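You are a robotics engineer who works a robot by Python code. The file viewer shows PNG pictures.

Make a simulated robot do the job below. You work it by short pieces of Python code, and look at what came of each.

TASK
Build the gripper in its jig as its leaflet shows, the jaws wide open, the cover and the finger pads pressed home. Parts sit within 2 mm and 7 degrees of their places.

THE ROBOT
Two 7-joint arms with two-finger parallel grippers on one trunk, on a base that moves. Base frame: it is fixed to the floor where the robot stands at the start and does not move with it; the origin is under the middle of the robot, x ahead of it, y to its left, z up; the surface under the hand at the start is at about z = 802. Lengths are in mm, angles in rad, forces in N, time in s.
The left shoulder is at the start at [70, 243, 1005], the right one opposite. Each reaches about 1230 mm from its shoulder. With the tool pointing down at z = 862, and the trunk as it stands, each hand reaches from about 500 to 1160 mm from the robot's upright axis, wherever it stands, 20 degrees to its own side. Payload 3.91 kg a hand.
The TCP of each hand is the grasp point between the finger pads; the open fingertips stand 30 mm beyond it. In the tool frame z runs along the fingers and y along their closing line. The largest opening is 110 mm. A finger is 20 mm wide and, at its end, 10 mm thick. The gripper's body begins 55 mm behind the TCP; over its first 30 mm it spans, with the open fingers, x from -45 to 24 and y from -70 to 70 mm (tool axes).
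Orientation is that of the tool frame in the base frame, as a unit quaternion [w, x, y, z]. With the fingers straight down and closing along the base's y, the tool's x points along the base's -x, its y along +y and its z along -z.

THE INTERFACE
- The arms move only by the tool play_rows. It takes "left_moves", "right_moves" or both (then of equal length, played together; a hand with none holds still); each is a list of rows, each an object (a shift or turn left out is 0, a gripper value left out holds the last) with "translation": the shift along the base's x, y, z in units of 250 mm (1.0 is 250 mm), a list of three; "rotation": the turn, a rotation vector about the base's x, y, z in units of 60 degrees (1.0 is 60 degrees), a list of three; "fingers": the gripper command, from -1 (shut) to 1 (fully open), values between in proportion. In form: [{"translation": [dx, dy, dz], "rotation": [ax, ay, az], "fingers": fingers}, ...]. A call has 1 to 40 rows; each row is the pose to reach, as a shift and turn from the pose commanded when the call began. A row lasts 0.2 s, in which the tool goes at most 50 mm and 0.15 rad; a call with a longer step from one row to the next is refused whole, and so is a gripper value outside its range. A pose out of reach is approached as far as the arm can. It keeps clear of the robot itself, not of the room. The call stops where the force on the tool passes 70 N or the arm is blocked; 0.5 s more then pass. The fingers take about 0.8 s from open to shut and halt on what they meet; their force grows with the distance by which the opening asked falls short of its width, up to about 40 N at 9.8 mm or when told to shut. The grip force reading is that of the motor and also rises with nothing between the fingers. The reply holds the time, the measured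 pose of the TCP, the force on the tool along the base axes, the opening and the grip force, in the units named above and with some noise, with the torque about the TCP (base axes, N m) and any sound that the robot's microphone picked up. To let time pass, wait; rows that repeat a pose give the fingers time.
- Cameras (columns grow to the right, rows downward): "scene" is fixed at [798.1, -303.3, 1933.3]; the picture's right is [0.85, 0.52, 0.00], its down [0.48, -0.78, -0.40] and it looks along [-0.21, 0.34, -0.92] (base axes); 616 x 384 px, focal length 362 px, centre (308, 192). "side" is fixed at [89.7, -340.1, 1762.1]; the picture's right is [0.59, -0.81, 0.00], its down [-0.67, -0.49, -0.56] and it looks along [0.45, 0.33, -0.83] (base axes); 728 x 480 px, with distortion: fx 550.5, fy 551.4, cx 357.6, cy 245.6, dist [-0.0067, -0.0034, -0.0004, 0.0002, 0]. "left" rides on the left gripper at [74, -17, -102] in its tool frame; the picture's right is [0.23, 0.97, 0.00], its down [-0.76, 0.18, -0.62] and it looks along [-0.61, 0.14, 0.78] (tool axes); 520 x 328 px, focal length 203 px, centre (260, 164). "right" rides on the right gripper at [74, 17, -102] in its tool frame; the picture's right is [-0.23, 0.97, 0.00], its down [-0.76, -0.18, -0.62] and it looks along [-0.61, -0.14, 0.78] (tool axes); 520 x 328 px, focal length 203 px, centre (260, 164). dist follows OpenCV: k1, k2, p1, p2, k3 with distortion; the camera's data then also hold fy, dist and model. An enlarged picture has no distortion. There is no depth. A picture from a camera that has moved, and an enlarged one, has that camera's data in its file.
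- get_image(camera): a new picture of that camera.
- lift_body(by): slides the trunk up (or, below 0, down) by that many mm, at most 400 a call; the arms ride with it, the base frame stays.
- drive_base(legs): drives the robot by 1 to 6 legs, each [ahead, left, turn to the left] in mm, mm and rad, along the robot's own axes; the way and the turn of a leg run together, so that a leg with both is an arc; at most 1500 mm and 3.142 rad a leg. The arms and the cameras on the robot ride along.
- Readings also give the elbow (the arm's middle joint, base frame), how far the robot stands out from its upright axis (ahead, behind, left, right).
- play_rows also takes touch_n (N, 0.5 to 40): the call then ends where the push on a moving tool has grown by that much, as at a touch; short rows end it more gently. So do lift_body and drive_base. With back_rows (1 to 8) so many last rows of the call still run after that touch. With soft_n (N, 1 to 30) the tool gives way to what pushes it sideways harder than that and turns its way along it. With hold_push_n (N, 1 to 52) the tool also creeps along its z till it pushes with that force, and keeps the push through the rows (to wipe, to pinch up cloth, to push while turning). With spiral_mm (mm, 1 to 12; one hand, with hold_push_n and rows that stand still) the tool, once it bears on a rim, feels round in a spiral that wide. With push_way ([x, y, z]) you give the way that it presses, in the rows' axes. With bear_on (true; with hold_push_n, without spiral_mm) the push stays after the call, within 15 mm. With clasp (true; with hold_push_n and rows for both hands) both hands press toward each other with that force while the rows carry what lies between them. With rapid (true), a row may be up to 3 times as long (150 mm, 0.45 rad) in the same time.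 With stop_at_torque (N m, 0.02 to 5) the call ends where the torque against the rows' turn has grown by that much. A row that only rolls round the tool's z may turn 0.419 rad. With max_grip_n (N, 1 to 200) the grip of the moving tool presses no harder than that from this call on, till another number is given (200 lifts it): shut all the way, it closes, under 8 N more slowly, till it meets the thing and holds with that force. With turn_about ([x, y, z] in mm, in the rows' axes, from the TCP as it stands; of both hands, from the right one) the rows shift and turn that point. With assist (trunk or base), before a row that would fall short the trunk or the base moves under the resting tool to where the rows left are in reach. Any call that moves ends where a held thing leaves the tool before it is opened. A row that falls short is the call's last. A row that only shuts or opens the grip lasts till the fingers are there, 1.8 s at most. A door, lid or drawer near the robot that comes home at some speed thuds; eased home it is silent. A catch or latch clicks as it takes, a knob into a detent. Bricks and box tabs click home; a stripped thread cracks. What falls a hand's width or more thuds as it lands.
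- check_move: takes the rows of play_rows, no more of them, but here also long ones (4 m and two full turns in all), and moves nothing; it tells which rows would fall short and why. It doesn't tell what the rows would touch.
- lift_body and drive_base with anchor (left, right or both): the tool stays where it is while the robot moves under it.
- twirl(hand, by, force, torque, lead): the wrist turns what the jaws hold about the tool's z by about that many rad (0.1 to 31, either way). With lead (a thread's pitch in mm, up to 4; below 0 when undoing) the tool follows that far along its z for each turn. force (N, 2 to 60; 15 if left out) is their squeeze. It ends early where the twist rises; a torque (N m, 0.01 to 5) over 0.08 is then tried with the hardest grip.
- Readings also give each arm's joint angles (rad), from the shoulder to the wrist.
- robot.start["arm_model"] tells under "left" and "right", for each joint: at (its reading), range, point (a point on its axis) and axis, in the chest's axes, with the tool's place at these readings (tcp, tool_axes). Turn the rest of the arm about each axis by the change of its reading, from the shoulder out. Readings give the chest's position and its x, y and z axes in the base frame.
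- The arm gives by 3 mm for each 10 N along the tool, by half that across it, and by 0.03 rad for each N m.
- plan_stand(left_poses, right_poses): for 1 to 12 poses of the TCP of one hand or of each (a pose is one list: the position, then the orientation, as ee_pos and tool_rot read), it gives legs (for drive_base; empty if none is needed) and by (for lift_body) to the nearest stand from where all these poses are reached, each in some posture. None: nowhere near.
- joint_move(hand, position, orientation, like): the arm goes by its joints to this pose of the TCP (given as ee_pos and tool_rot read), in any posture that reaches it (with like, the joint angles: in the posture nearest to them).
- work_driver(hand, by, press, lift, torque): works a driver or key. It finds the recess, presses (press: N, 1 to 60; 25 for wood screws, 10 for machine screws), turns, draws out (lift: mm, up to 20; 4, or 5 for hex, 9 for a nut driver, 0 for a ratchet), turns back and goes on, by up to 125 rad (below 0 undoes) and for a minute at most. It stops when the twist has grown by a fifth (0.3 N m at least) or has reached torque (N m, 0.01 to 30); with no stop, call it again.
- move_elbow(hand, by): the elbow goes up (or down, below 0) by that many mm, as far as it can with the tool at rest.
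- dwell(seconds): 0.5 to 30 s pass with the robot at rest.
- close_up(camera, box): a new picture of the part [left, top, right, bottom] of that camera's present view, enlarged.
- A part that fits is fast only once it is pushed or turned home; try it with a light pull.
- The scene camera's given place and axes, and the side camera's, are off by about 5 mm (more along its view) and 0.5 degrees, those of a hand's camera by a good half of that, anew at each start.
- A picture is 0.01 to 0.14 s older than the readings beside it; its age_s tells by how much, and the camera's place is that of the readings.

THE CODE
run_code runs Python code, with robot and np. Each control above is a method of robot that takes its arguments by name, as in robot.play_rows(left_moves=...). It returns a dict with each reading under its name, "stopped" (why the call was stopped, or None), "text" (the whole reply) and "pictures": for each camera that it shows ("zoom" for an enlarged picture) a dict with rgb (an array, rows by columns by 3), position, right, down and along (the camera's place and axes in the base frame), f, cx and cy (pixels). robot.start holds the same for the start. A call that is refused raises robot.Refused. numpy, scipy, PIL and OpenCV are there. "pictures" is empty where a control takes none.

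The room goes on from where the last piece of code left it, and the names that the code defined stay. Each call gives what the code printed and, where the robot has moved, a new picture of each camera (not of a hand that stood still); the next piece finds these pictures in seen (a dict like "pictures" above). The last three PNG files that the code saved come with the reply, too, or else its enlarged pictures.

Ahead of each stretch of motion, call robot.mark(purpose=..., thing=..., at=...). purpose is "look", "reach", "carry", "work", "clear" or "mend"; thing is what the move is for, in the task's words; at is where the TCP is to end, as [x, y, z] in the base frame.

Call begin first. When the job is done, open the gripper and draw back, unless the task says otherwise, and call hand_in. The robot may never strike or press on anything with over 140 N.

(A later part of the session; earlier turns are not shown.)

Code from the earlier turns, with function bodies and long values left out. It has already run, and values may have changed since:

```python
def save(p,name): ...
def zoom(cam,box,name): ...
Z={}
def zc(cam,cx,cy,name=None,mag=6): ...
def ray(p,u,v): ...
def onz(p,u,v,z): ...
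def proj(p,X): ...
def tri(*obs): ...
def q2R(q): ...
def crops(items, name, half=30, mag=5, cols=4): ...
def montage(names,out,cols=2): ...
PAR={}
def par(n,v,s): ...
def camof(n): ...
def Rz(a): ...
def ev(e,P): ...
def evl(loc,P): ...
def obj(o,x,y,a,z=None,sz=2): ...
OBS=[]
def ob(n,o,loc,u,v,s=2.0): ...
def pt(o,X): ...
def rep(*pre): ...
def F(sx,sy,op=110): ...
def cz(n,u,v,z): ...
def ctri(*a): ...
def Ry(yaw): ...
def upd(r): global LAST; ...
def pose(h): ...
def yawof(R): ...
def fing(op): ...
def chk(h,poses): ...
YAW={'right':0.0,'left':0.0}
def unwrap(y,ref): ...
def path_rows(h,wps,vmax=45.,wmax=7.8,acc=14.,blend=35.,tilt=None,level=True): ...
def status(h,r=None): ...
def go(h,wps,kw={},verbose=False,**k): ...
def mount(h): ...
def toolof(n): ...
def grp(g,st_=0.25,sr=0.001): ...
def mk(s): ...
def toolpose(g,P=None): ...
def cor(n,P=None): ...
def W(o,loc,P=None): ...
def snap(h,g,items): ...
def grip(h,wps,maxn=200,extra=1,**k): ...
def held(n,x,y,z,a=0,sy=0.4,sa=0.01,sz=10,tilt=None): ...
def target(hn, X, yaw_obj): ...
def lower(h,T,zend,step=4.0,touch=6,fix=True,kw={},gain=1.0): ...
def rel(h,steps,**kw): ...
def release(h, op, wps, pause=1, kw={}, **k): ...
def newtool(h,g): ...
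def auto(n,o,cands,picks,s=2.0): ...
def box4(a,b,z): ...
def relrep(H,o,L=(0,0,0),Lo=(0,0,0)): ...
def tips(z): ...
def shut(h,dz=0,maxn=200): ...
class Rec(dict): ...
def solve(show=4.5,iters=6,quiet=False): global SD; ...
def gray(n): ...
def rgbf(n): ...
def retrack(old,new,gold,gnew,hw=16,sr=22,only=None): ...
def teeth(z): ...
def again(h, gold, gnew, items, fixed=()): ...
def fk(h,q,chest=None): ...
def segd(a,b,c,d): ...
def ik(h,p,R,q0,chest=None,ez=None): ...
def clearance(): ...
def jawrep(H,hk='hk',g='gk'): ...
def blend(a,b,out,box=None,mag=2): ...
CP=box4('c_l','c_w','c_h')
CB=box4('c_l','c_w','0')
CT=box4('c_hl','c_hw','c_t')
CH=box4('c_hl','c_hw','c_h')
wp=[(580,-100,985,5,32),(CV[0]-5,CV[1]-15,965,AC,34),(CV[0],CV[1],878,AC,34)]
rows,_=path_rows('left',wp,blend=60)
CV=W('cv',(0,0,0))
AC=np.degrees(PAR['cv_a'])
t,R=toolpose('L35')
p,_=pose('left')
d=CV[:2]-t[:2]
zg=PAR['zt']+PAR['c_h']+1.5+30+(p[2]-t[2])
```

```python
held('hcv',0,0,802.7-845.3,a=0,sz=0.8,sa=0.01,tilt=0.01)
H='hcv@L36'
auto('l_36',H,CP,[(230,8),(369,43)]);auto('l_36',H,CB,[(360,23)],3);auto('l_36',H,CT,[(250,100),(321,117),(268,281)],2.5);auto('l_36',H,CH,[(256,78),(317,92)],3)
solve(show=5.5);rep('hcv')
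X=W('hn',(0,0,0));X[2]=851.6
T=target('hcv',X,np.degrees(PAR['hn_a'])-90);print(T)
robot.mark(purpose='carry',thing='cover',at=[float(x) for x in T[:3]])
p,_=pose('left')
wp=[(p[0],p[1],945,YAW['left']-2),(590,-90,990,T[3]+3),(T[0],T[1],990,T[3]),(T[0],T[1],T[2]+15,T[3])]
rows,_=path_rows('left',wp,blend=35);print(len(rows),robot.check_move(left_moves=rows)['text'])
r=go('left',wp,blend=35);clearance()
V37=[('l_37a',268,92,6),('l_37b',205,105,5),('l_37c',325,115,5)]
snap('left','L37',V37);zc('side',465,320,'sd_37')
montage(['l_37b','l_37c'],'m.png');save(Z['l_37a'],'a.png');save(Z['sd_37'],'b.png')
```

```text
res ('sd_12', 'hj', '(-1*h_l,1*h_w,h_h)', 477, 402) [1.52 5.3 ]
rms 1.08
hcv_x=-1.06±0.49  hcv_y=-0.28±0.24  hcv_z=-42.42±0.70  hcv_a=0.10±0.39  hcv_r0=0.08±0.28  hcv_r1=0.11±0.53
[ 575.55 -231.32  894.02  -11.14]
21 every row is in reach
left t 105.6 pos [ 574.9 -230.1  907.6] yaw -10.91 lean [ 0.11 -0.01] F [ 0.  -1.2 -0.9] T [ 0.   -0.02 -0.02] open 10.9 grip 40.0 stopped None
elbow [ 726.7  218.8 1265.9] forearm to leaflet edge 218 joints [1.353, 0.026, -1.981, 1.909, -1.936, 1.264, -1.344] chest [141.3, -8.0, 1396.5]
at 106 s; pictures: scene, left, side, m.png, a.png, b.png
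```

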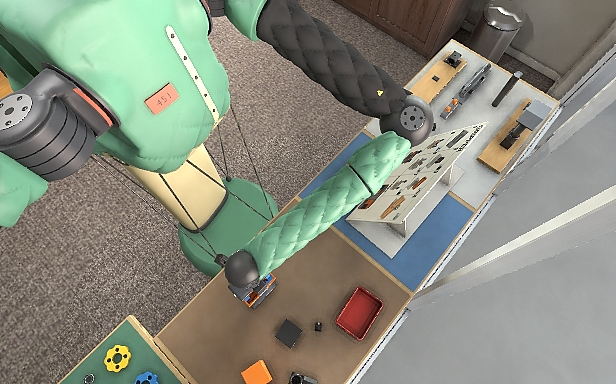

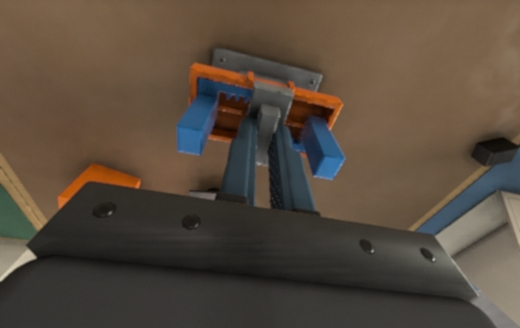

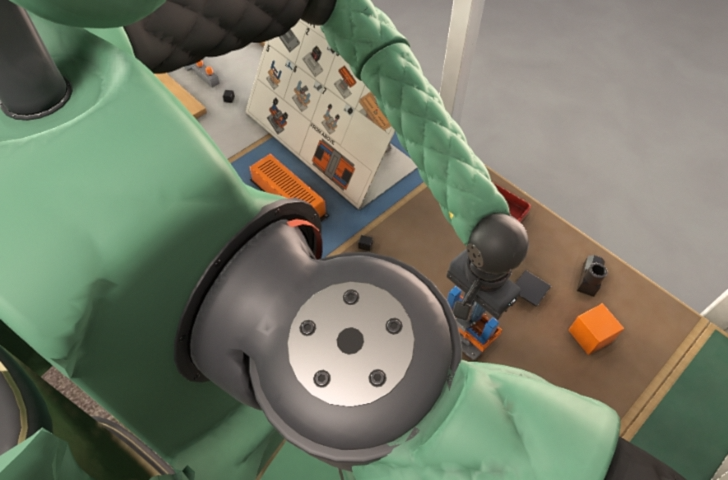

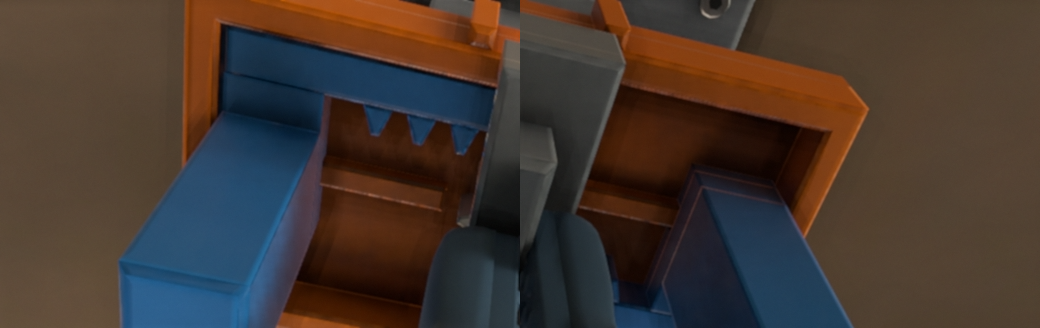

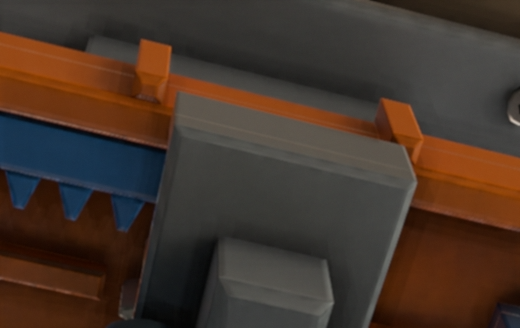

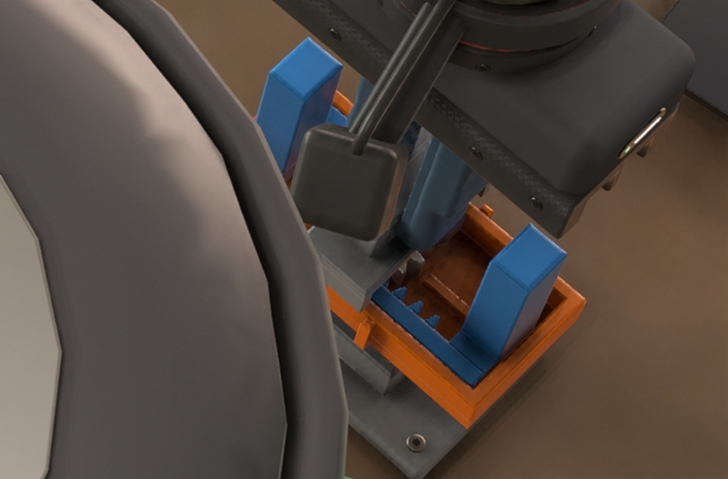

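```python
H='hcv@L37'
par('b_i',13.3,0.5);par('b_o',16.8,0.7);par('b_y',29.6,0.7)
for L,uv in (('(-b_o,b_y,h_b)',(140,39)),('(-b_i,b_y,h_b)',(171,45)),('(b_i,b_y,h_b)',(381,98)),('(b_o,b_y,h_b)',(410,105))): ob('l_37a','hn',L,*uv)
auto('l_37a',H,CB,[(177,92),(405,147)]);auto('l_37a',H,CP,[(172,125),(417,180)],3);auto('l_37a',H,CH,[(218,237),(326,259)],3)
ob('l_37b','hn','(-h_li,h_wi,h_h)',220,22,3);ob('l_37c','hn','(h_l,h_w,h_b)',320,74,2.5);ob('l_37c','hn','(h_l,h_w,h_h)',348,109,2.5);ob('l_37c','hn','(h_li,h_wi,h_h)',310,130,3)
auto('sd_37',H,CB,[(358,313)]);auto('sd_37',H,CP,[(364,287)],3)
# ribs as the sharper camera saw them
for L,uv in (('(-b_o,b_y,h_b)',(124,166)),('(-b_i,b_y,h_b)',(148,160))): ob('r_18d','hk',L.replace('-b_o','b_i').replace('-b_i','b_o'),*uv)
solve(show=5.5);rep('hcv','L37','hn','b_','c_')
def covrep(H,hk='hn'):
    HA=PAR[hk+'_a'];M=Rz(HA).T;C=W(hk,(0,0,0))
    for nm,L in (('centre',(0,0,0)),('near leg','(-c_l,0,0)'),('far leg','(c_l,0,0)')):
        X=W(H,L);print(nm,(M@(X-C))[:2],'z %.2f'%X[2])
    d=C-W(H,(0,0,0));print('base delta',d[:2],'rim',PAR[hk+'_z']+PAR['h_h'])
covrep(H)
```

```text
res ('sd_12', 'hj', '(-1*h_l,1*h_w,h_h)', 477, 402) [1.53 5.32]
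res ('l_36', 'hcv@L36', '(-1*c_hl,-1*c_hw,c_t)', 250, 100) [5.37 1.37]
res ('sd_37', 'hcv@L37', '(-1*c_l,-1*c_w,c_h)', 364, 287) [0.89 8.24]
rms 1.11
hcv_x=-0.92±0.37  hcv_y=-0.06±0.20  hcv_z=-42.29±0.66  hcv_a=0.18±0.31  hcv_r0=0.10±0.27  hcv_r1=0.10±0.49
L37_t0=0.51±0.34  L37_r0=-0.01±0.11  L37_t1=-0.51±0.29  L37_r1=-0.01±0.11  L37_t2=0.33±0.47  L37_r2=-0.04±0.11
hn_x=574.15±0.31  hn_y=-231.08±0.27  hn_a=79.36±0.19  hn_z=837.01±0.46
b_i=13.33±0.15  b_o=17.07±0.16  b_y=29.14±0.17
c_l=30.07±0.20  c_w=12.85±0.11  c_h=11.03±0.47  c_hl=19.63±0.16  c_hw=6.05±0.11  c_t=22.90±0.55
centre [ 0.62 -0.15] z 865.65
near leg [ 0.68 29.92] z 865.75
far leg [  0.55 -30.22] z 865.54
base delta [-0.26 -0.58] rim 859.0401568354226
at 106 s; pictures: none, as the robot has not moved
```

```python
OBS[:]=[o for o in OBS if not (o[0]=='sd_37' and o[3]==364)]
r=rel('left',[(-0.2,-0.6,-2.5),(-0.2,-0.6,-5),(-0.2,-0.6,-5)])
again('left','L37','L38',V37,[('sd_37',465,320)])
covrep('hcv@L38');save(Z['l_38a'],'a.png')
```

```text
left t 106.3 pos [ 576.4 -231.4  904.7] yaw -10.91 lean [ 0.11 -0.01] F [-0.5  0.1 -0.6] T [ 0.01  0.02 -0.03] open 10.9 grip 39.7 stopped None
[8, 1, 3, 0]
res ('sd_12', 'hj', '(-1*h_l,1*h_w,h_h)', 477, 402) [1.51 5.31]
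res ('l_36', 'hcv@L36', '(-1*c_hl,-1*c_hw,c_t)', 250, 100) [5.64 1.43]
rms 1.1
L38_t0=-1.20±0.31  L38_r0=-0.01±0.11  L38_t1=-0.24±0.28  L38_r1=0.03±0.11  L38_t2=-0.53±0.46  L38_r2=-0.01±0.11
centre [-0.4   0.04] z 861.74
near leg [-0.41 30.1 ] z 861.87
far leg [ -0.4  -30.01] z 861.61
base delta [0.12 0.39] rim 859.1583576905284
at 106 s; pictures: scene, left, side, l_38c.png, sd_38.png, a.png
```

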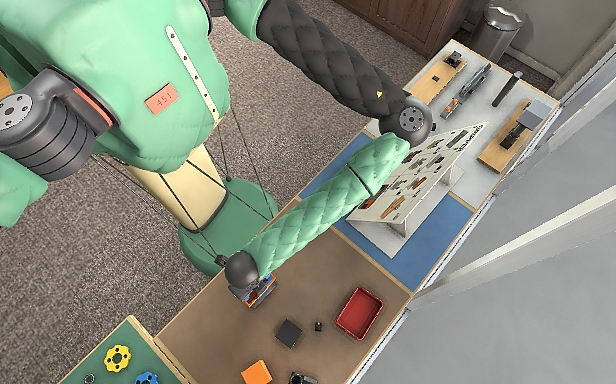

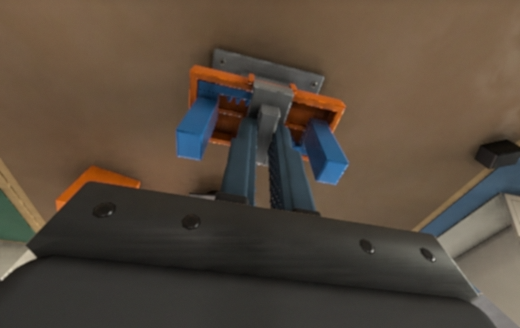

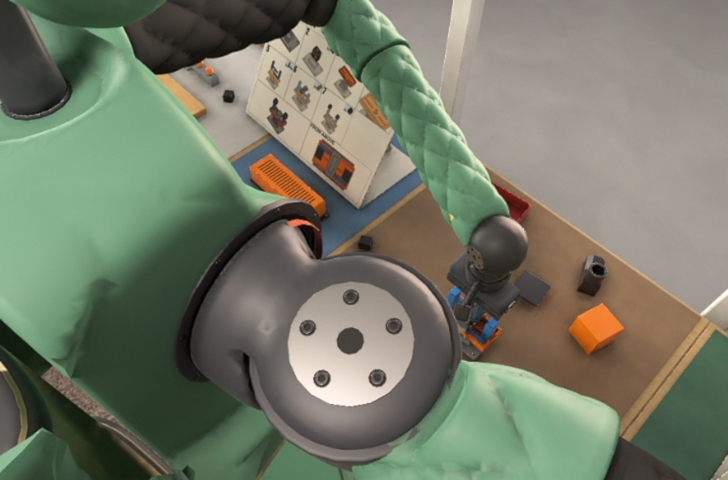

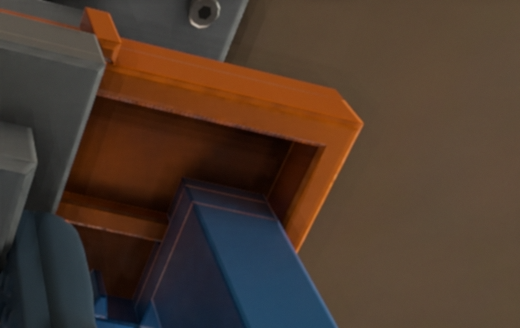

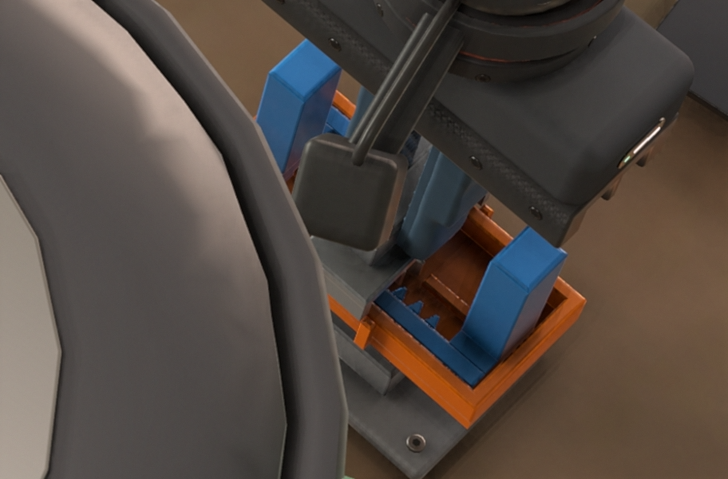

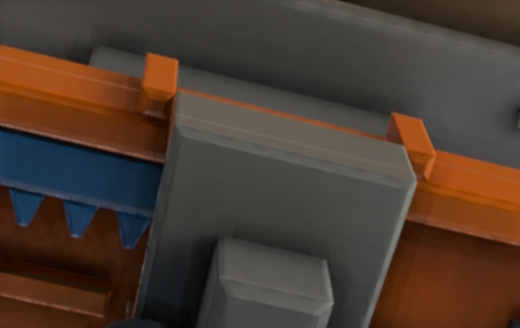

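```python
r=rel('left',[(0,0.3,-z) for z in (1.2,2.5,3.8,5,6,6,6)])
print(r.get('left_mean force'))
V38=[(n.replace('37','38'),a,b,c) for n,a,b,c in V37]
again('left','L38','L39',V38,[('sd_38',465,320)])
covrep('hcv@L39');save(Z['l_39a'],'a.png')
```

```text
left t 107.8 pos [ 574.3 -230.1  898.3] yaw -10.91 lean [ 0.11 -0.01] F [ 0.  -0.5  0.5] T [ 0.01 -0.01  0.03] open 10.9 grip 40.0 stopped None
[-0.37, -0.46, -0.4]
[7, 1, 3, 0]
res ('sd_12', 'hj', '(-1*h_l,1*h_w,h_h)', 477, 402) [1.54 5.31]
res ('l_36', 'hcv@L36', '(-1*c_hl,-1*c_hw,c_t)', 250, 100) [5.84 1.53]
res ('l_39a', 'hcv@L39', '(-1*c_l,-1*c_w,c_h)', 172.0010149126174, 130.8527843207121) [ 1.45 -5.44]
rms 1.1
L39_t0=0.37±0.29  L39_r0=-0.03±0.11  L39_t1=-0.75±0.26  L39_r1=-0.01±0.11  L39_t2=-0.08±0.43  L39_r2=0.03±0.10
centre [0.21 0.62] z 855.75
near leg [ 0.1  30.62] z 855.89
far leg [  0.33 -29.39] z 855.60
base delta [ 0.57 -0.32] rim 859.1891238455551
at 108 s; pictures: scene, left, side, l_39c.png, sd_39.png, a.png
```

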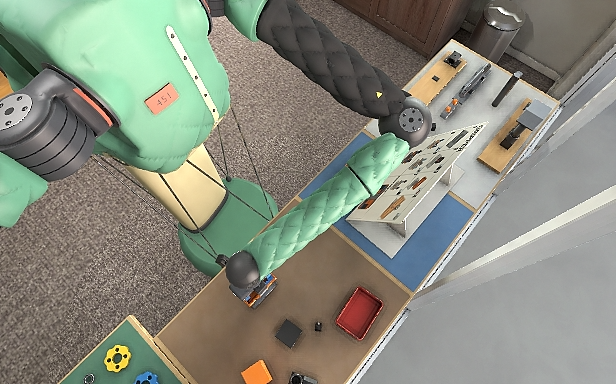

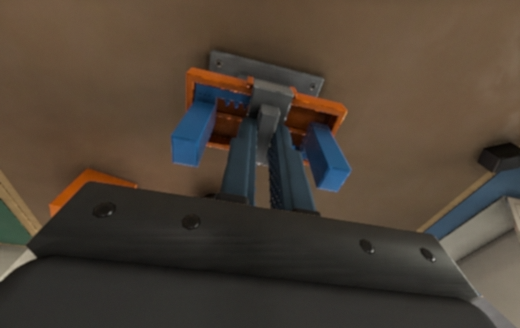

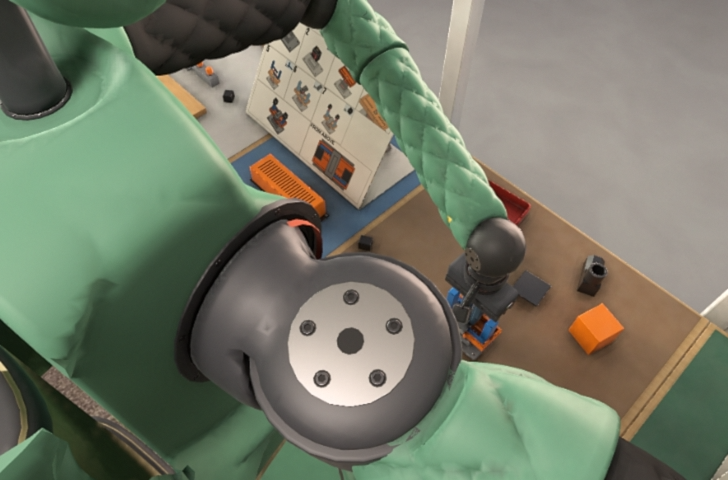

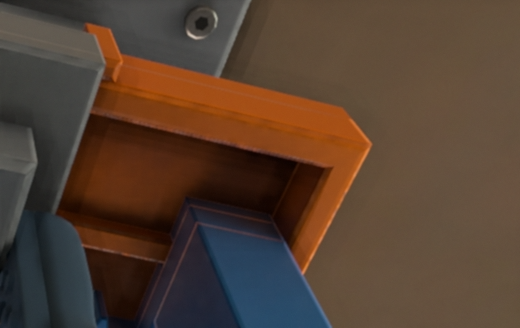

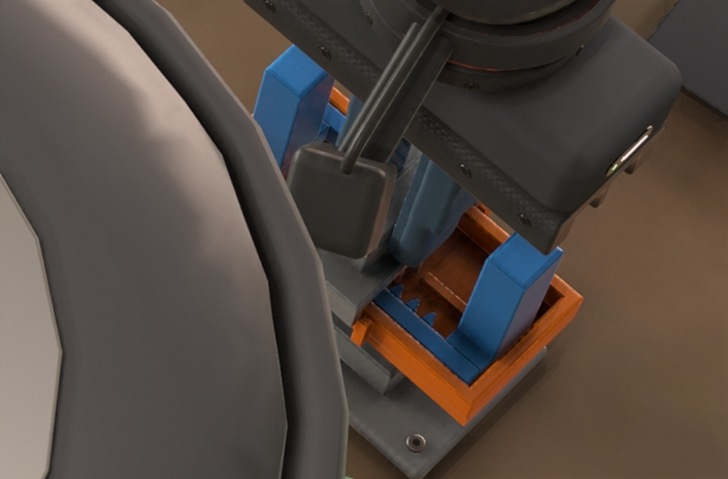

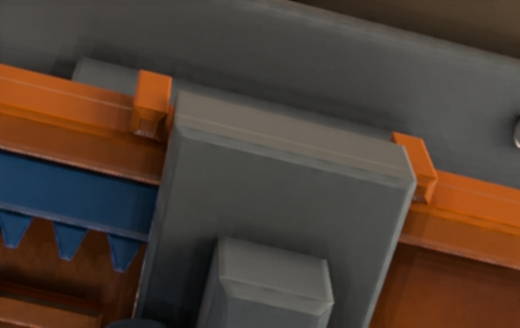

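```python
robot.mark(purpose='work',thing='cover',at=[575,-231,893])
r=rel('left',[(0.4,-0.2,0)]+[(0.4,-0.2,0)]*9,hold_push_n=25)
print(r['text'])
snap('left','L40',[('l_40a',268,92,6),('l_40',268,115,2.6)]);zc('side',465,320,'sd_40')
```

```text
left t 110.2 pos [ 576.1 -230.5  895.2] yaw -11.02 lean [ 0.11 -0.01] F [-0.1  1.2 25.8] T [0.07 0.04 0.01] open 10.9 grip 39.7 stopped None
clock: 110.2
left_ee_pos: [576.1, -230.5, 895.2]
left_tool_rot: [-0.001, 0.096, 0.995, 0.0]
left_contact_force: [-0.1, 1.2, 25.8]
left_mean force: [-0.84, 2.41, 23.72]
left_ft_torque: [0.07, 0.04, 0.01]
left_opening: 10.9
left_finger_force: 39.7
left_joint angles: [1.339, 0.023, -1.993, 1.89, -1.946, 1.253, -1.353]
left_elbow: [725.7, 220.5, 1255.1]
right_ee_pos: [649.7, -602.1, 1431.9]
right_tool_rot: [-0.002, 0.343, 0.939, 0.001]
right_contact_force: [-0.5, -0.1, -0.4]
right_mean force: [-0.15, 0.03, -0.1]
right_ft_torque: [-0.02, 0.02, 0.0]
right_opening: 36.0
right_finger_force: 0.0
right_joint angles: [1.756, 1.576, -1.274, 2.039, -1.344, 1.995, -1.932]
right_elbow: [233.2, -785.5, 1413.1]
left joints allow a turn about the tool's z of: [1.745, -5.061]
trunk travel left (down, up): [-842.0, 98.0]
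robot x, y, heading: [129.6, -2.2, -0.003]
stands out: [689.0, 270.0, 317.0, 870.0]
chest position: [139.9, -7.1, 1395.2]
chest axes: [[1.0, -0.0019, -0.006], [0.0019, 1.0, 0.0049], [0.006, -0.005, 1.0]]
heard: snap
at 110 s; pictures: scene, side, l_40a.png, l_40.png, sd_40.png
```

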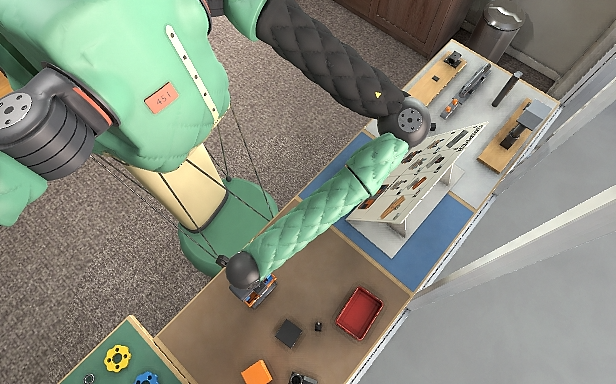

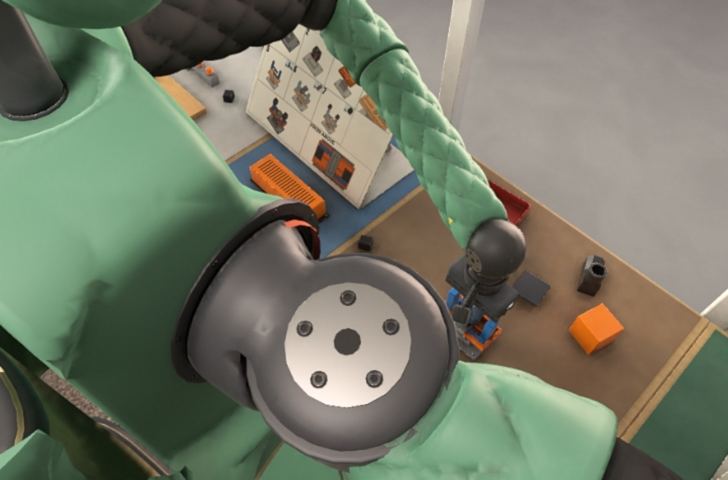

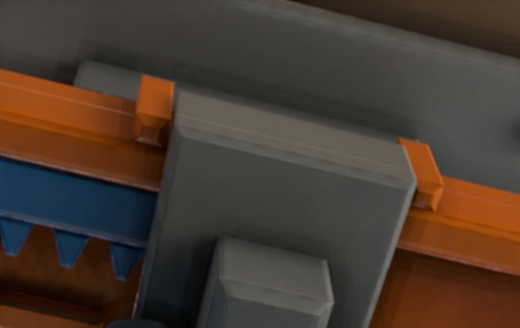

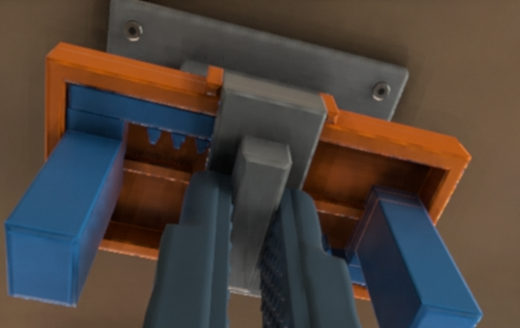

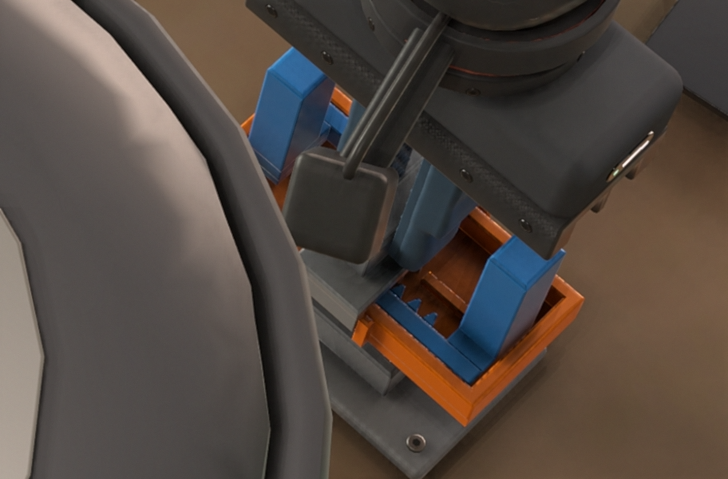

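```python
robot.mark(purpose='clear',thing='cover',at=[576,-230,965])
rows=[(0,0,4,0,0),(0,0,7,0,22),(0,0,8,0,22),(0,0,16,0,24),(0,0,36,0,26),(0,0,60,0,28),(0,0,76,0,30)]
r=rel('left',rows)
snap('left','L41',[('l_41',268,95,3.4)]);zc('side',465,320,'sd_41')
```

```text
left t 113.1 pos [ 575.1 -230.1  961.9] yaw -11.14 lean [0.14 0.22] F [0.2 0.1 0. ] T [0.02 0.   0.01] open 29.6 grip 0.2 stopped None
at 113 s; pictures: scene, left, side, l_41.png, sd_41.png
```

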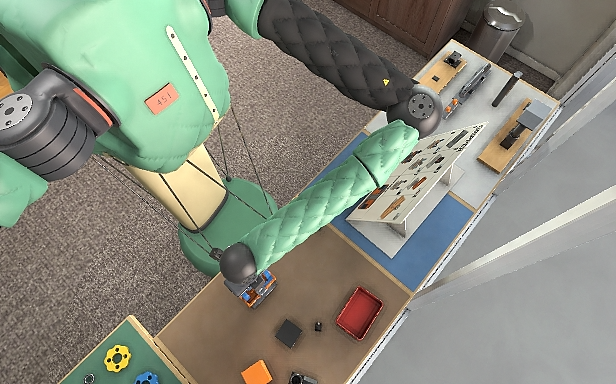

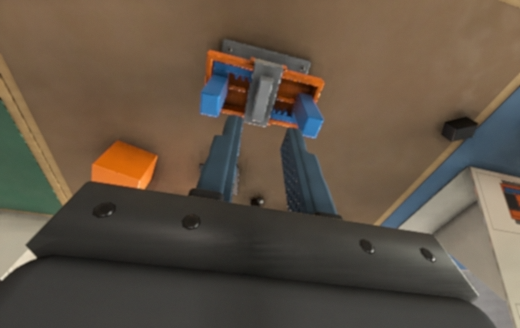

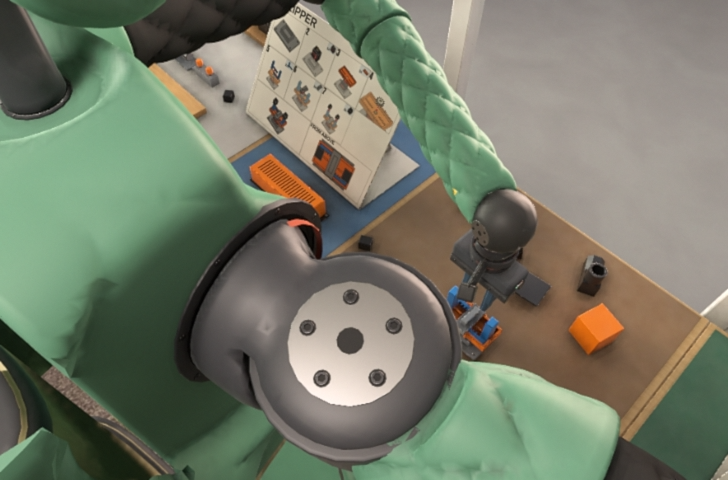

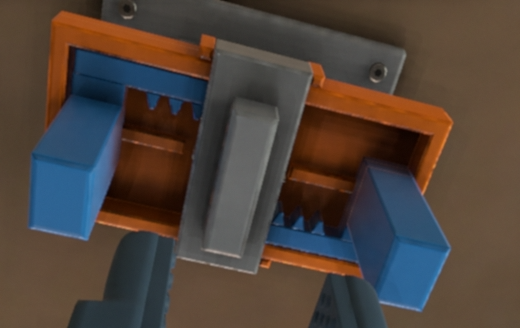

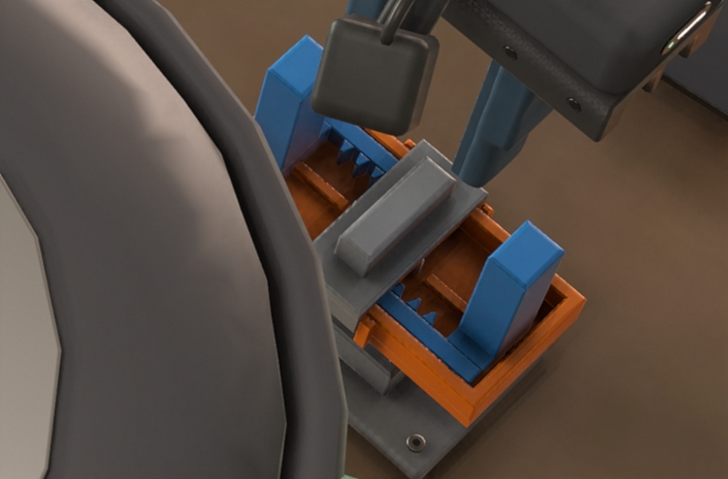

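```python
PA=W('pa',(0,0,0));AP=np.degrees(PAR['pa_a']);print(PA,AP)
robot.mark(purpose='reach',thing='first finger pad',at=[float(PA[0]),float(PA[1]),839])
wp=[(585,-150,970,-20,36),(PA[0],PA[1],925,AP-90,42),(PA[0],PA[1],872,AP-90,42)]
rows,_=path_rows('left',wp,blend=40);print(len(rows),robot.check_move(left_moves=rows)['text'])
r=go('left',wp,blend=40);clearance()
snap('left','L42',[('l_42',264,112,5.5)]);zc('side',465,320,'sd_42');zc('scene',258,288,'sc_42')
```

```text
[625.05  37.35 802.67] 19.897820549453677
12 every row is in reach
left t 116.1 pos [625.   36.6 874.2] yaw -70.05 lean [-0.16 -0.03] F [0.5 0.3 0.6] T [-0.02  0.03 -0.04] open 41.5 grip 0.1 stopped None
elbow [ 702.2  449.4 1345.1] forearm to leaflet edge 209 joints [1.52, 0.447, -2.264, 2.142, -2.063, 1.016, -2.505] chest [141.8, -4.2, 1392.7]
at 116 s; pictures: scene, left, side, l_42.png, sd_42.png, sc_42.png
```

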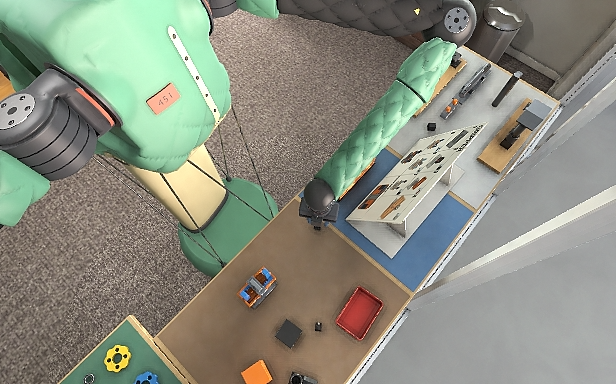

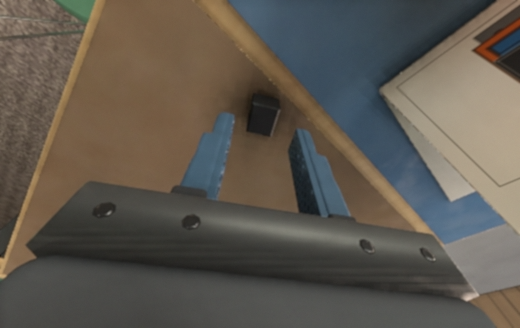

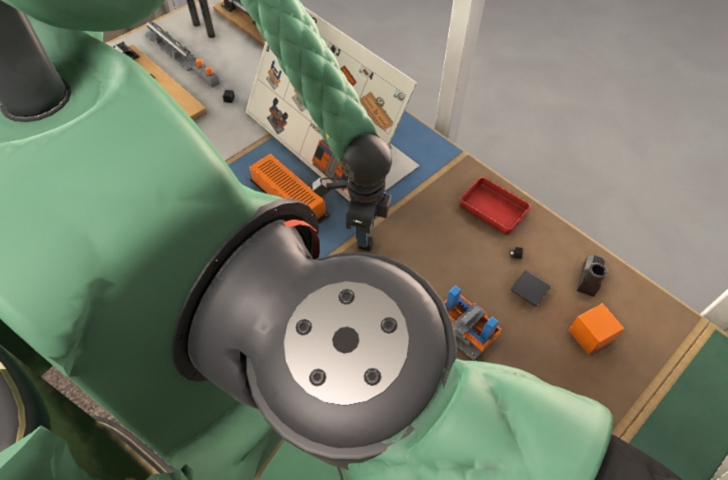

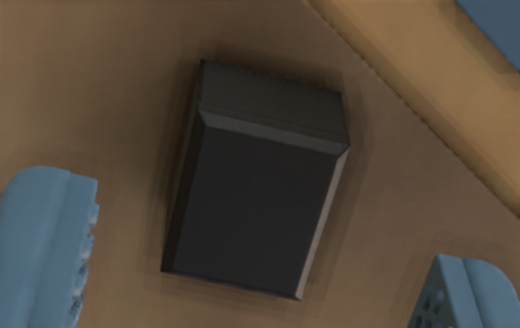

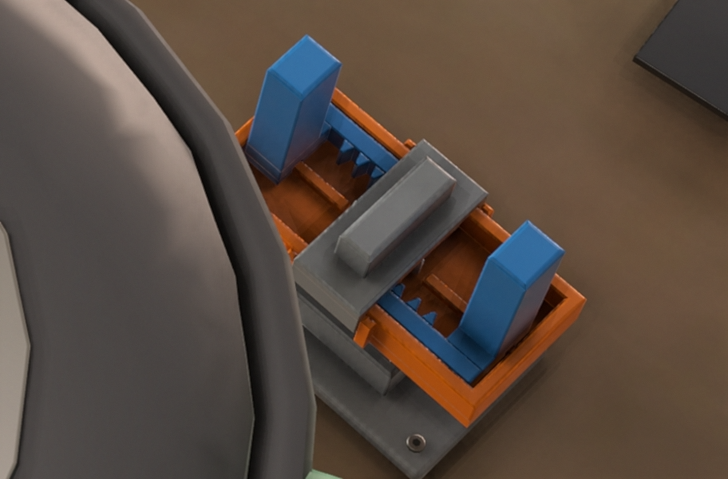

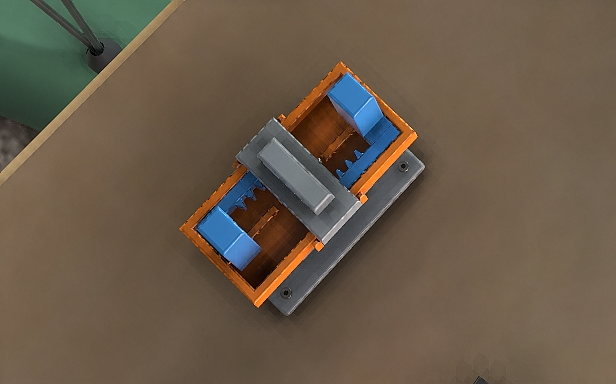

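```python
QB=box4('q_l','q_w','0');QT=box4('q_l','q_w','q_h');PT=box4('p_l','p_w','p_h')
auto('l_42','pa',QB,[(201,59),(341,93)]);auto('l_42','pa',QT,[(198,108),(350,145),(301,301),(161,270)],2.5)
ob('l_42','L42',F(1,-1,41.5),98,180);ob('l_42','L42',F(1,1,41.5),438,254)
obj('ja',582.3,-189,-100.6,850.5,0.6);obj('jb',566.3,-273,79.4,850.5,0.6)
auto('sd_42','ja',PT,[(307,35),(342,63),(303,99),(268,70)]);auto('sd_42','jb',PT,[(528,220),(565,251),(526,288),(488,257)])
auto('sc_42','ja',PT,[(346,74),(372,96),(354,118),(327,94)]);auto('sc_42','jb',PT,[(215,206),(242,231),(223,255),(196,228)])
auto('l_41','jb',PT,[(31,153),(88,240),(29,229)],2.5);auto('l_41','ja',PT,[(450,250),(423,311),(378,300)],2.5)
ob('l_41','jig','(-j_sx,j_sy,j_sh)',128,10);ob('l_41','jig','(j_sx,j_sy,j_sh)',378,73)
solve(show=5.5);rep('pa','q_','L42','ja','jb')
PA=W('pa',(0,0,0));AP=np.degrees(PAR['pa_a']);t,R=toolpose('L42');p,_=pose('left');d=PA[:2]-t[:2];print(d)
r=grip('left',[(p[0]+d[0],p[1]+d[1],838,AP-90,36)],acc=8)
snap('left','L43',[('l_43',264,130,5)])
```

```text
res ('sd_12', 'hj', '(-1*h_l,1*h_w,h_h)', 477, 402) [1.58 5.29]
res ('l_36', 'hcv@L36', '(-1*c_hl,-1*c_hw,c_t)', 250, 100) [5.85 1.53]
res ('l_39a', 'hcv@L39', '(-1*c_l,-1*c_w,c_h)', 172.0010149126174, 130.8527843207121) [ 1.44 -5.45]
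res ('l_41', 'ja', '(1*p_l,1*p_w,p_h)', 378, 300) [-6.07  1.09]
rms 1.11
pa_x=625.08±0.29  pa_y=37.19±0.28  pa_a=19.65±0.38
q_l=10.89±0.10  q_w=12.79±0.11  q_h=20.09±0.31
L42_t0=-0.22±0.33  L42_r0=0.03±0.11  L42_t1=0.62±0.38  L42_r1=0.02±0.11  L42_t2=-0.24±0.54  L42_r2=0.01±0.11
ja_x=582.23±0.36  ja_y=-188.77±0.28  ja_a=-99.58±1.16  ja_z=850.73±0.49
jb_x=565.90±0.34  jb_y=-271.84±0.26  jb_a=79.70±1.07  jb_z=851.22±0.48
[ 0.3  -0.03]
left t 117.8 pos [624.7  35.4 836.2] yaw -69.96 lean [ 0.12 -0.23] F [ 0.1 -0.5 -0.2] T [-0.04 -0.01 -0.02] open 21.0 grip 39.7 stopped None
at 118 s; pictures: scene, left, side, l_43.png
```

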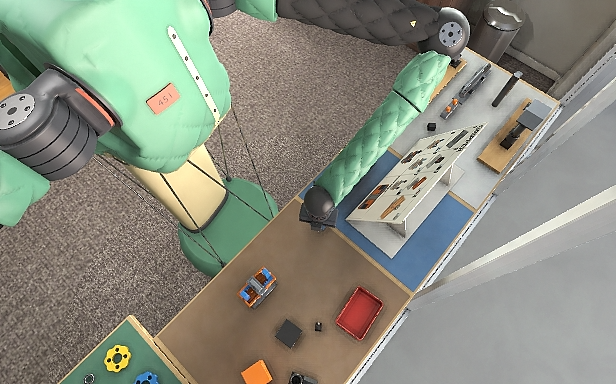

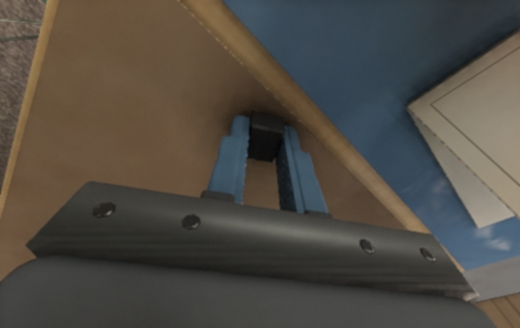

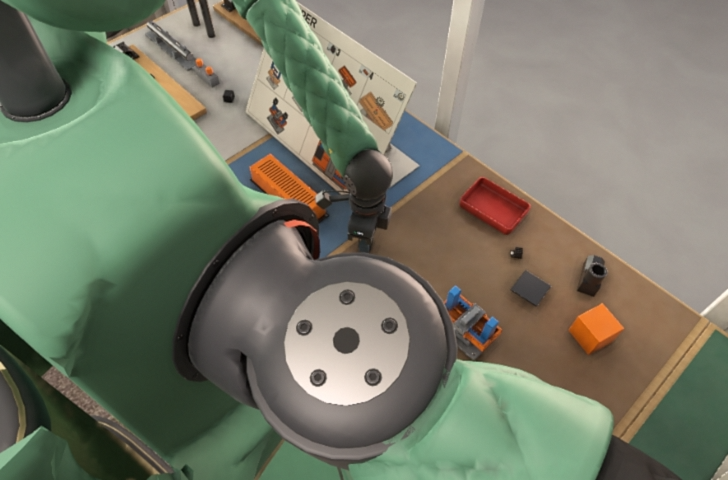

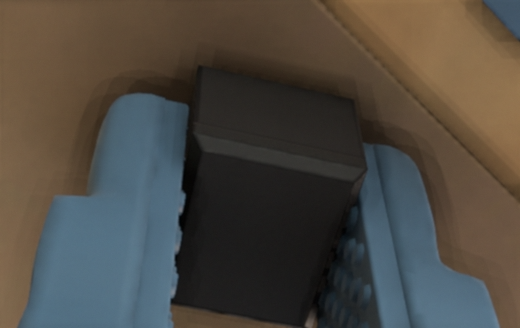

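```python
held('hpa',-1.3,0,802.7-836.2,a=90,sz=0.8,sa=0.01,tilt=0.01)
H='hpa@L43'
auto('l_43',H,QB,[(198,66),(355,100)]);auto('l_43',H,QT,[(191,133),(366,171),(172,303)],2.5)
solve(show=6.5);rep('hpa')
X=W('jb','(0,0,p_h)');T=target('hpa',X,79.3);print(X,T)
robot.mark(purpose='carry',thing='first finger pad',at=[float(T[0]),float(T[1]),float(T[2]-17)])
p,_=pose('left')
wp=[(p[0],p[1],900,YAW['left']),(595,-100,985,-30),(T[0],T[1],985,T[3]),(T[0],T[1],T[2]+9,T[3])]
rows,_=path_rows('left',wp,blend=30);print(len(rows),robot.check_move(left_moves=rows)['text'])
r=go('left',wp,blend=30);clearance()
V44=[('l_44a',266,112,6),('l_44b',275,70,5),('l_44c',350,115,5)]
snap('left','L44',V44);zc('side',490,310,'sd_44')
montage(['l_44b','l_44c'],'m.png');save(Z['l_44a'],'a.png');save(Z['sd_44'],'b.png')
```

```text
res ('l_43', 'hpa@L43', '(-1*q_l,-1*q_w,q_h)', 172, 303) [-14.98  -0.94]
rms 1.17
hpa_x=-1.31±0.43  hpa_y=0.13±0.20  hpa_z=-33.64±0.70  hpa_a=90.54±0.44  hpa_r0=0.01±0.27  hpa_r1=-0.14±0.50
[ 565.89 -271.84  906.07] [ 567.15 -272.22  939.71  -11.24]
13 every row is in reach
left t 120.9 pos [ 568.3 -270.9  949.7] yaw -11.59 lean [-0.24 -0.09] F [ 1.  -0.2  0.3] T [-0.01  0.01 -0.01] open 21.0 grip 40.2 stopped None
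elbow [ 730.1  185.6 1287.5] forearm to leaflet edge 239 joints [1.396, -0.042, -1.929, 1.895, -1.868, 1.302, -1.332] chest [141.7, -8.6, 1393.5]
at 121 s; pictures: scene, left, side, m.png, a.png, b.png
```

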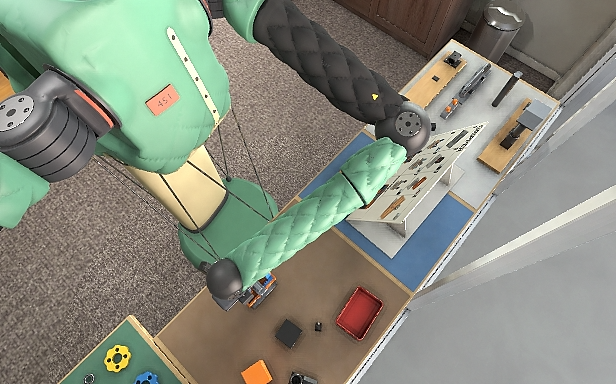

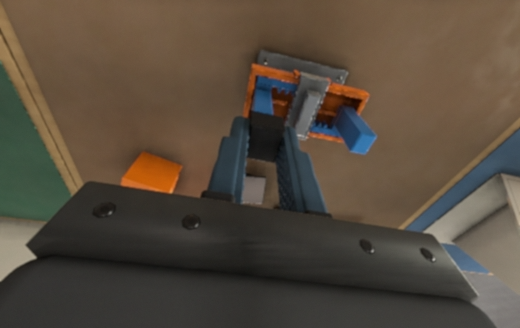

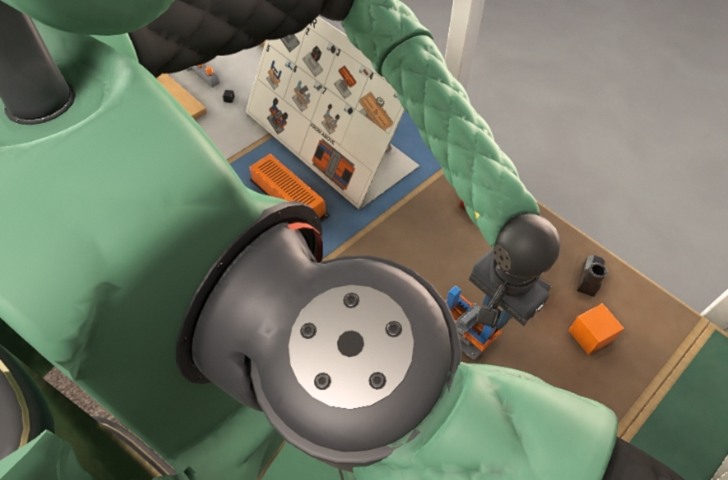

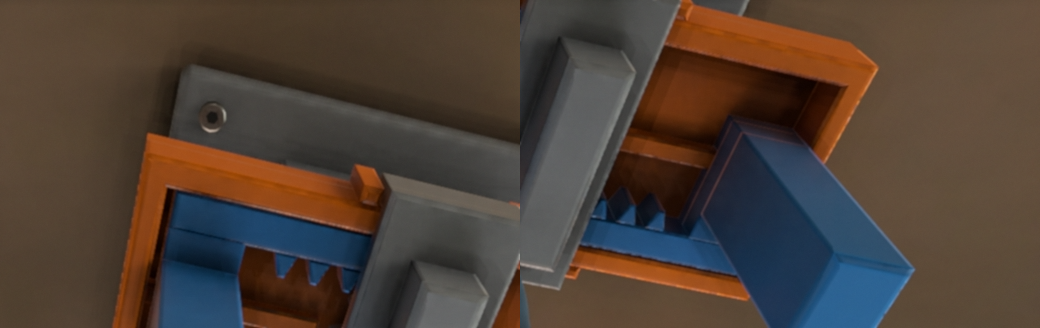

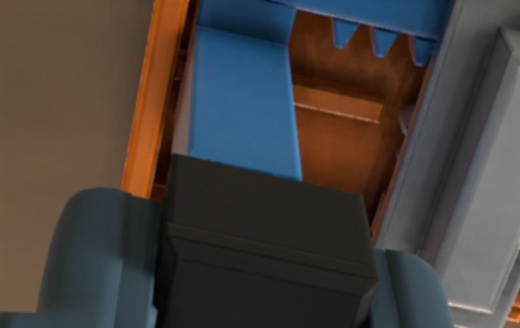

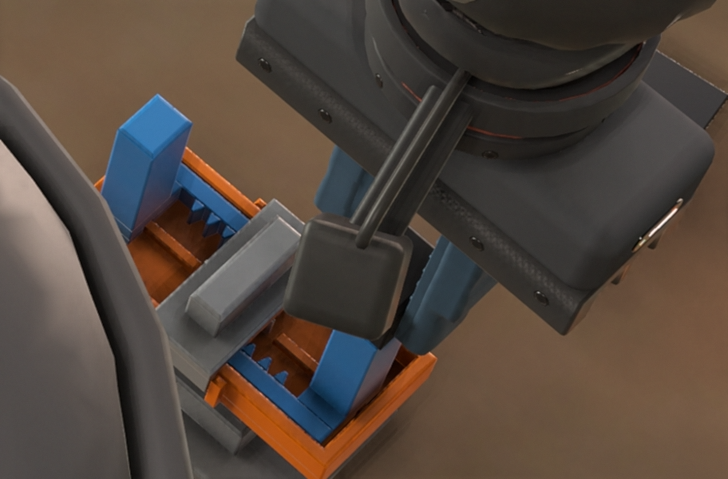

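```python
OBS[:]=[o for o in OBS if not (o[0]=='l_43' and o[3]==172)]
H='hpa@L44'
obj('hp',574.3,-231,79.2,837.2,0.5)
auto('sc_42','hp',box4('h_l','h_w','h_h'),[(341,61),(417,134),(255,307),(179,229)],1.5);auto('sd_42','hp',box4('h_l','h_w','h_h'),[(586,299),(475,404)]);auto('sd_42','hp',box4('h_l','h_w','h_b'),[(468,427)])
auto('l_44a',H,QB,[(172,153),(362,194)]);auto('l_44a','jb',box4('p_l','p_w','k_h'),[(196,26),(289,45)],2.5)
ob('l_44b','jig','(-j_sx,j_sy,j_sh)',213,117);ob('l_44b','hp','(-h_l,h_w,h_b)',147,133,2.5);ob('l_44b','hp','(-h_li,h_wi,h_h)',167,185,3)
ob('l_44c','hp','(h_l,h_w,h_b)',329,40,2.5);ob('l_44c','hp','(h_l,h_w,h_h)',358,66,2.5);ob('l_44c','hp','(h_li,h_wi,h_h)',323,86,3);auto('l_44c','ja',PT,[(394,268)],3)
auto('sd_44',H,QB,[(379,350)])
solve(show=6.5);rep('hpa','L44','hp','jb')
def padrep(H,j):
    a=W(H,(0,0,0));b=W(j,'(0,0,p_h)');ax=W(H,(10,0,0))-a
    print('pad',a,'post top',b,'delta',b-a,'pad yaw %.2f'%np.degrees(np.arctan2(ax[1],ax[0])))
    return b-a
d=padrep(H,'jb')
```

```text
rms 1.12
hpa_x=-1.42±0.39  hpa_y=-0.08±0.18  hpa_z=-33.46±0.69  hpa_a=90.12±0.41  hpa_r0=0.08±0.26  hpa_r1=-0.11±0.48
L44_t0=-0.64±0.30  L44_r0=0.02±0.10  L44_t1=0.13±0.28  L44_r1=0.02±0.11  L44_t2=-0.60±0.45  L44_r2=-0.06±0.11
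hpa_x=-1.42±0.39  hpa_y=-0.08±0.18  hpa_z=-33.46±0.69  hpa_a=90.12±0.41  hpa_r0=0.08±0.26  hpa_r1=-0.11±0.48  hp_x=574.58±0.28  hp_y=-231.09±0.25  hp_a=79.21±0.19  hp_z=837.25±0.41
jb_x=566.12±0.31  jb_y=-271.80±0.23  jb_a=79.53±0.91  jb_z=851.26±0.48
pad [ 566.37 -270.5   915.64] post top [ 566.12 -271.8   906.04] delta [-0.25 -1.3  -9.6 ] pad yaw 78.47
at 121 s; pictures: none, as the robot has not moved
```

```python
r=rel('left',[(-0.2,-1.1,-4,0.7),(-0.2,-1.1,-7.5,0.7),(-0.2,-1.1,-7.5,0.7)])
again('left','L44','L45',V44,[('sd_44',490,310)])
d=padrep('hpa@L45','jb');save(Z['l_45a'],'a.png')
```

```text
left t 121.6 pos [ 569.5 -272.8  940.7] yaw -10.78 lean [-0.02 -0.23] F [ 0.2  0.3 -0.2] T [0.   0.02 0.  ] open 21.0 grip 39.7 stopped None
[3, 3, 4, 1]
res ('sd_12', 'hj', '(-1*h_l,1*h_w,h_h)', 477, 402) [1.53 5.35]
res ('sd_13', 'hj', '(-1*h_l,1*h_w,h_h)', 476.95845939591527, 402.0602305158973) [1.57 5.29]
res ('l_36', 'hcv@L36', '(-1*c_hl,-1*c_hw,c_t)', 250, 100) [5.84 1.54]
res ('l_39a', 'hcv@L39', '(-1*c_l,-1*c_w,c_h)', 172.0010149126174, 130.8527843207121) [ 1.41 -5.45]
res ('l_41', 'ja', '(1*p_l,1*p_w,p_h)', 378, 300) [-6.16  0.67]
res ('l_45a', 'hpa@L45', '(-1*q_l,1*q_w,0)', 181.8817942738533, 155.07127433270216) [-7.4  -2.58]
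res ('sd_45', 'hpa@L45', '(-1*q_l,1*q_w,0)', 372.91753336787224, 363.35743549466133) [ 7.93 -0.35]
rms 1.15
L45_t0=-0.93±0.29  L45_r0=0.02±0.10  L45_t1=0.50±0.27  L45_r1=0.03±0.11  L45_t2=-0.27±0.43  L45_r2=-0.03±0.10
pad [ 567.22 -271.85  906.8 ] post top [ 566.21 -271.77  906.07] delta [-1.01  0.08 -0.73] pad yaw 79.23
at 122 s; pictures: scene, left, side, l_45c.png, sd_45.png, a.png
```

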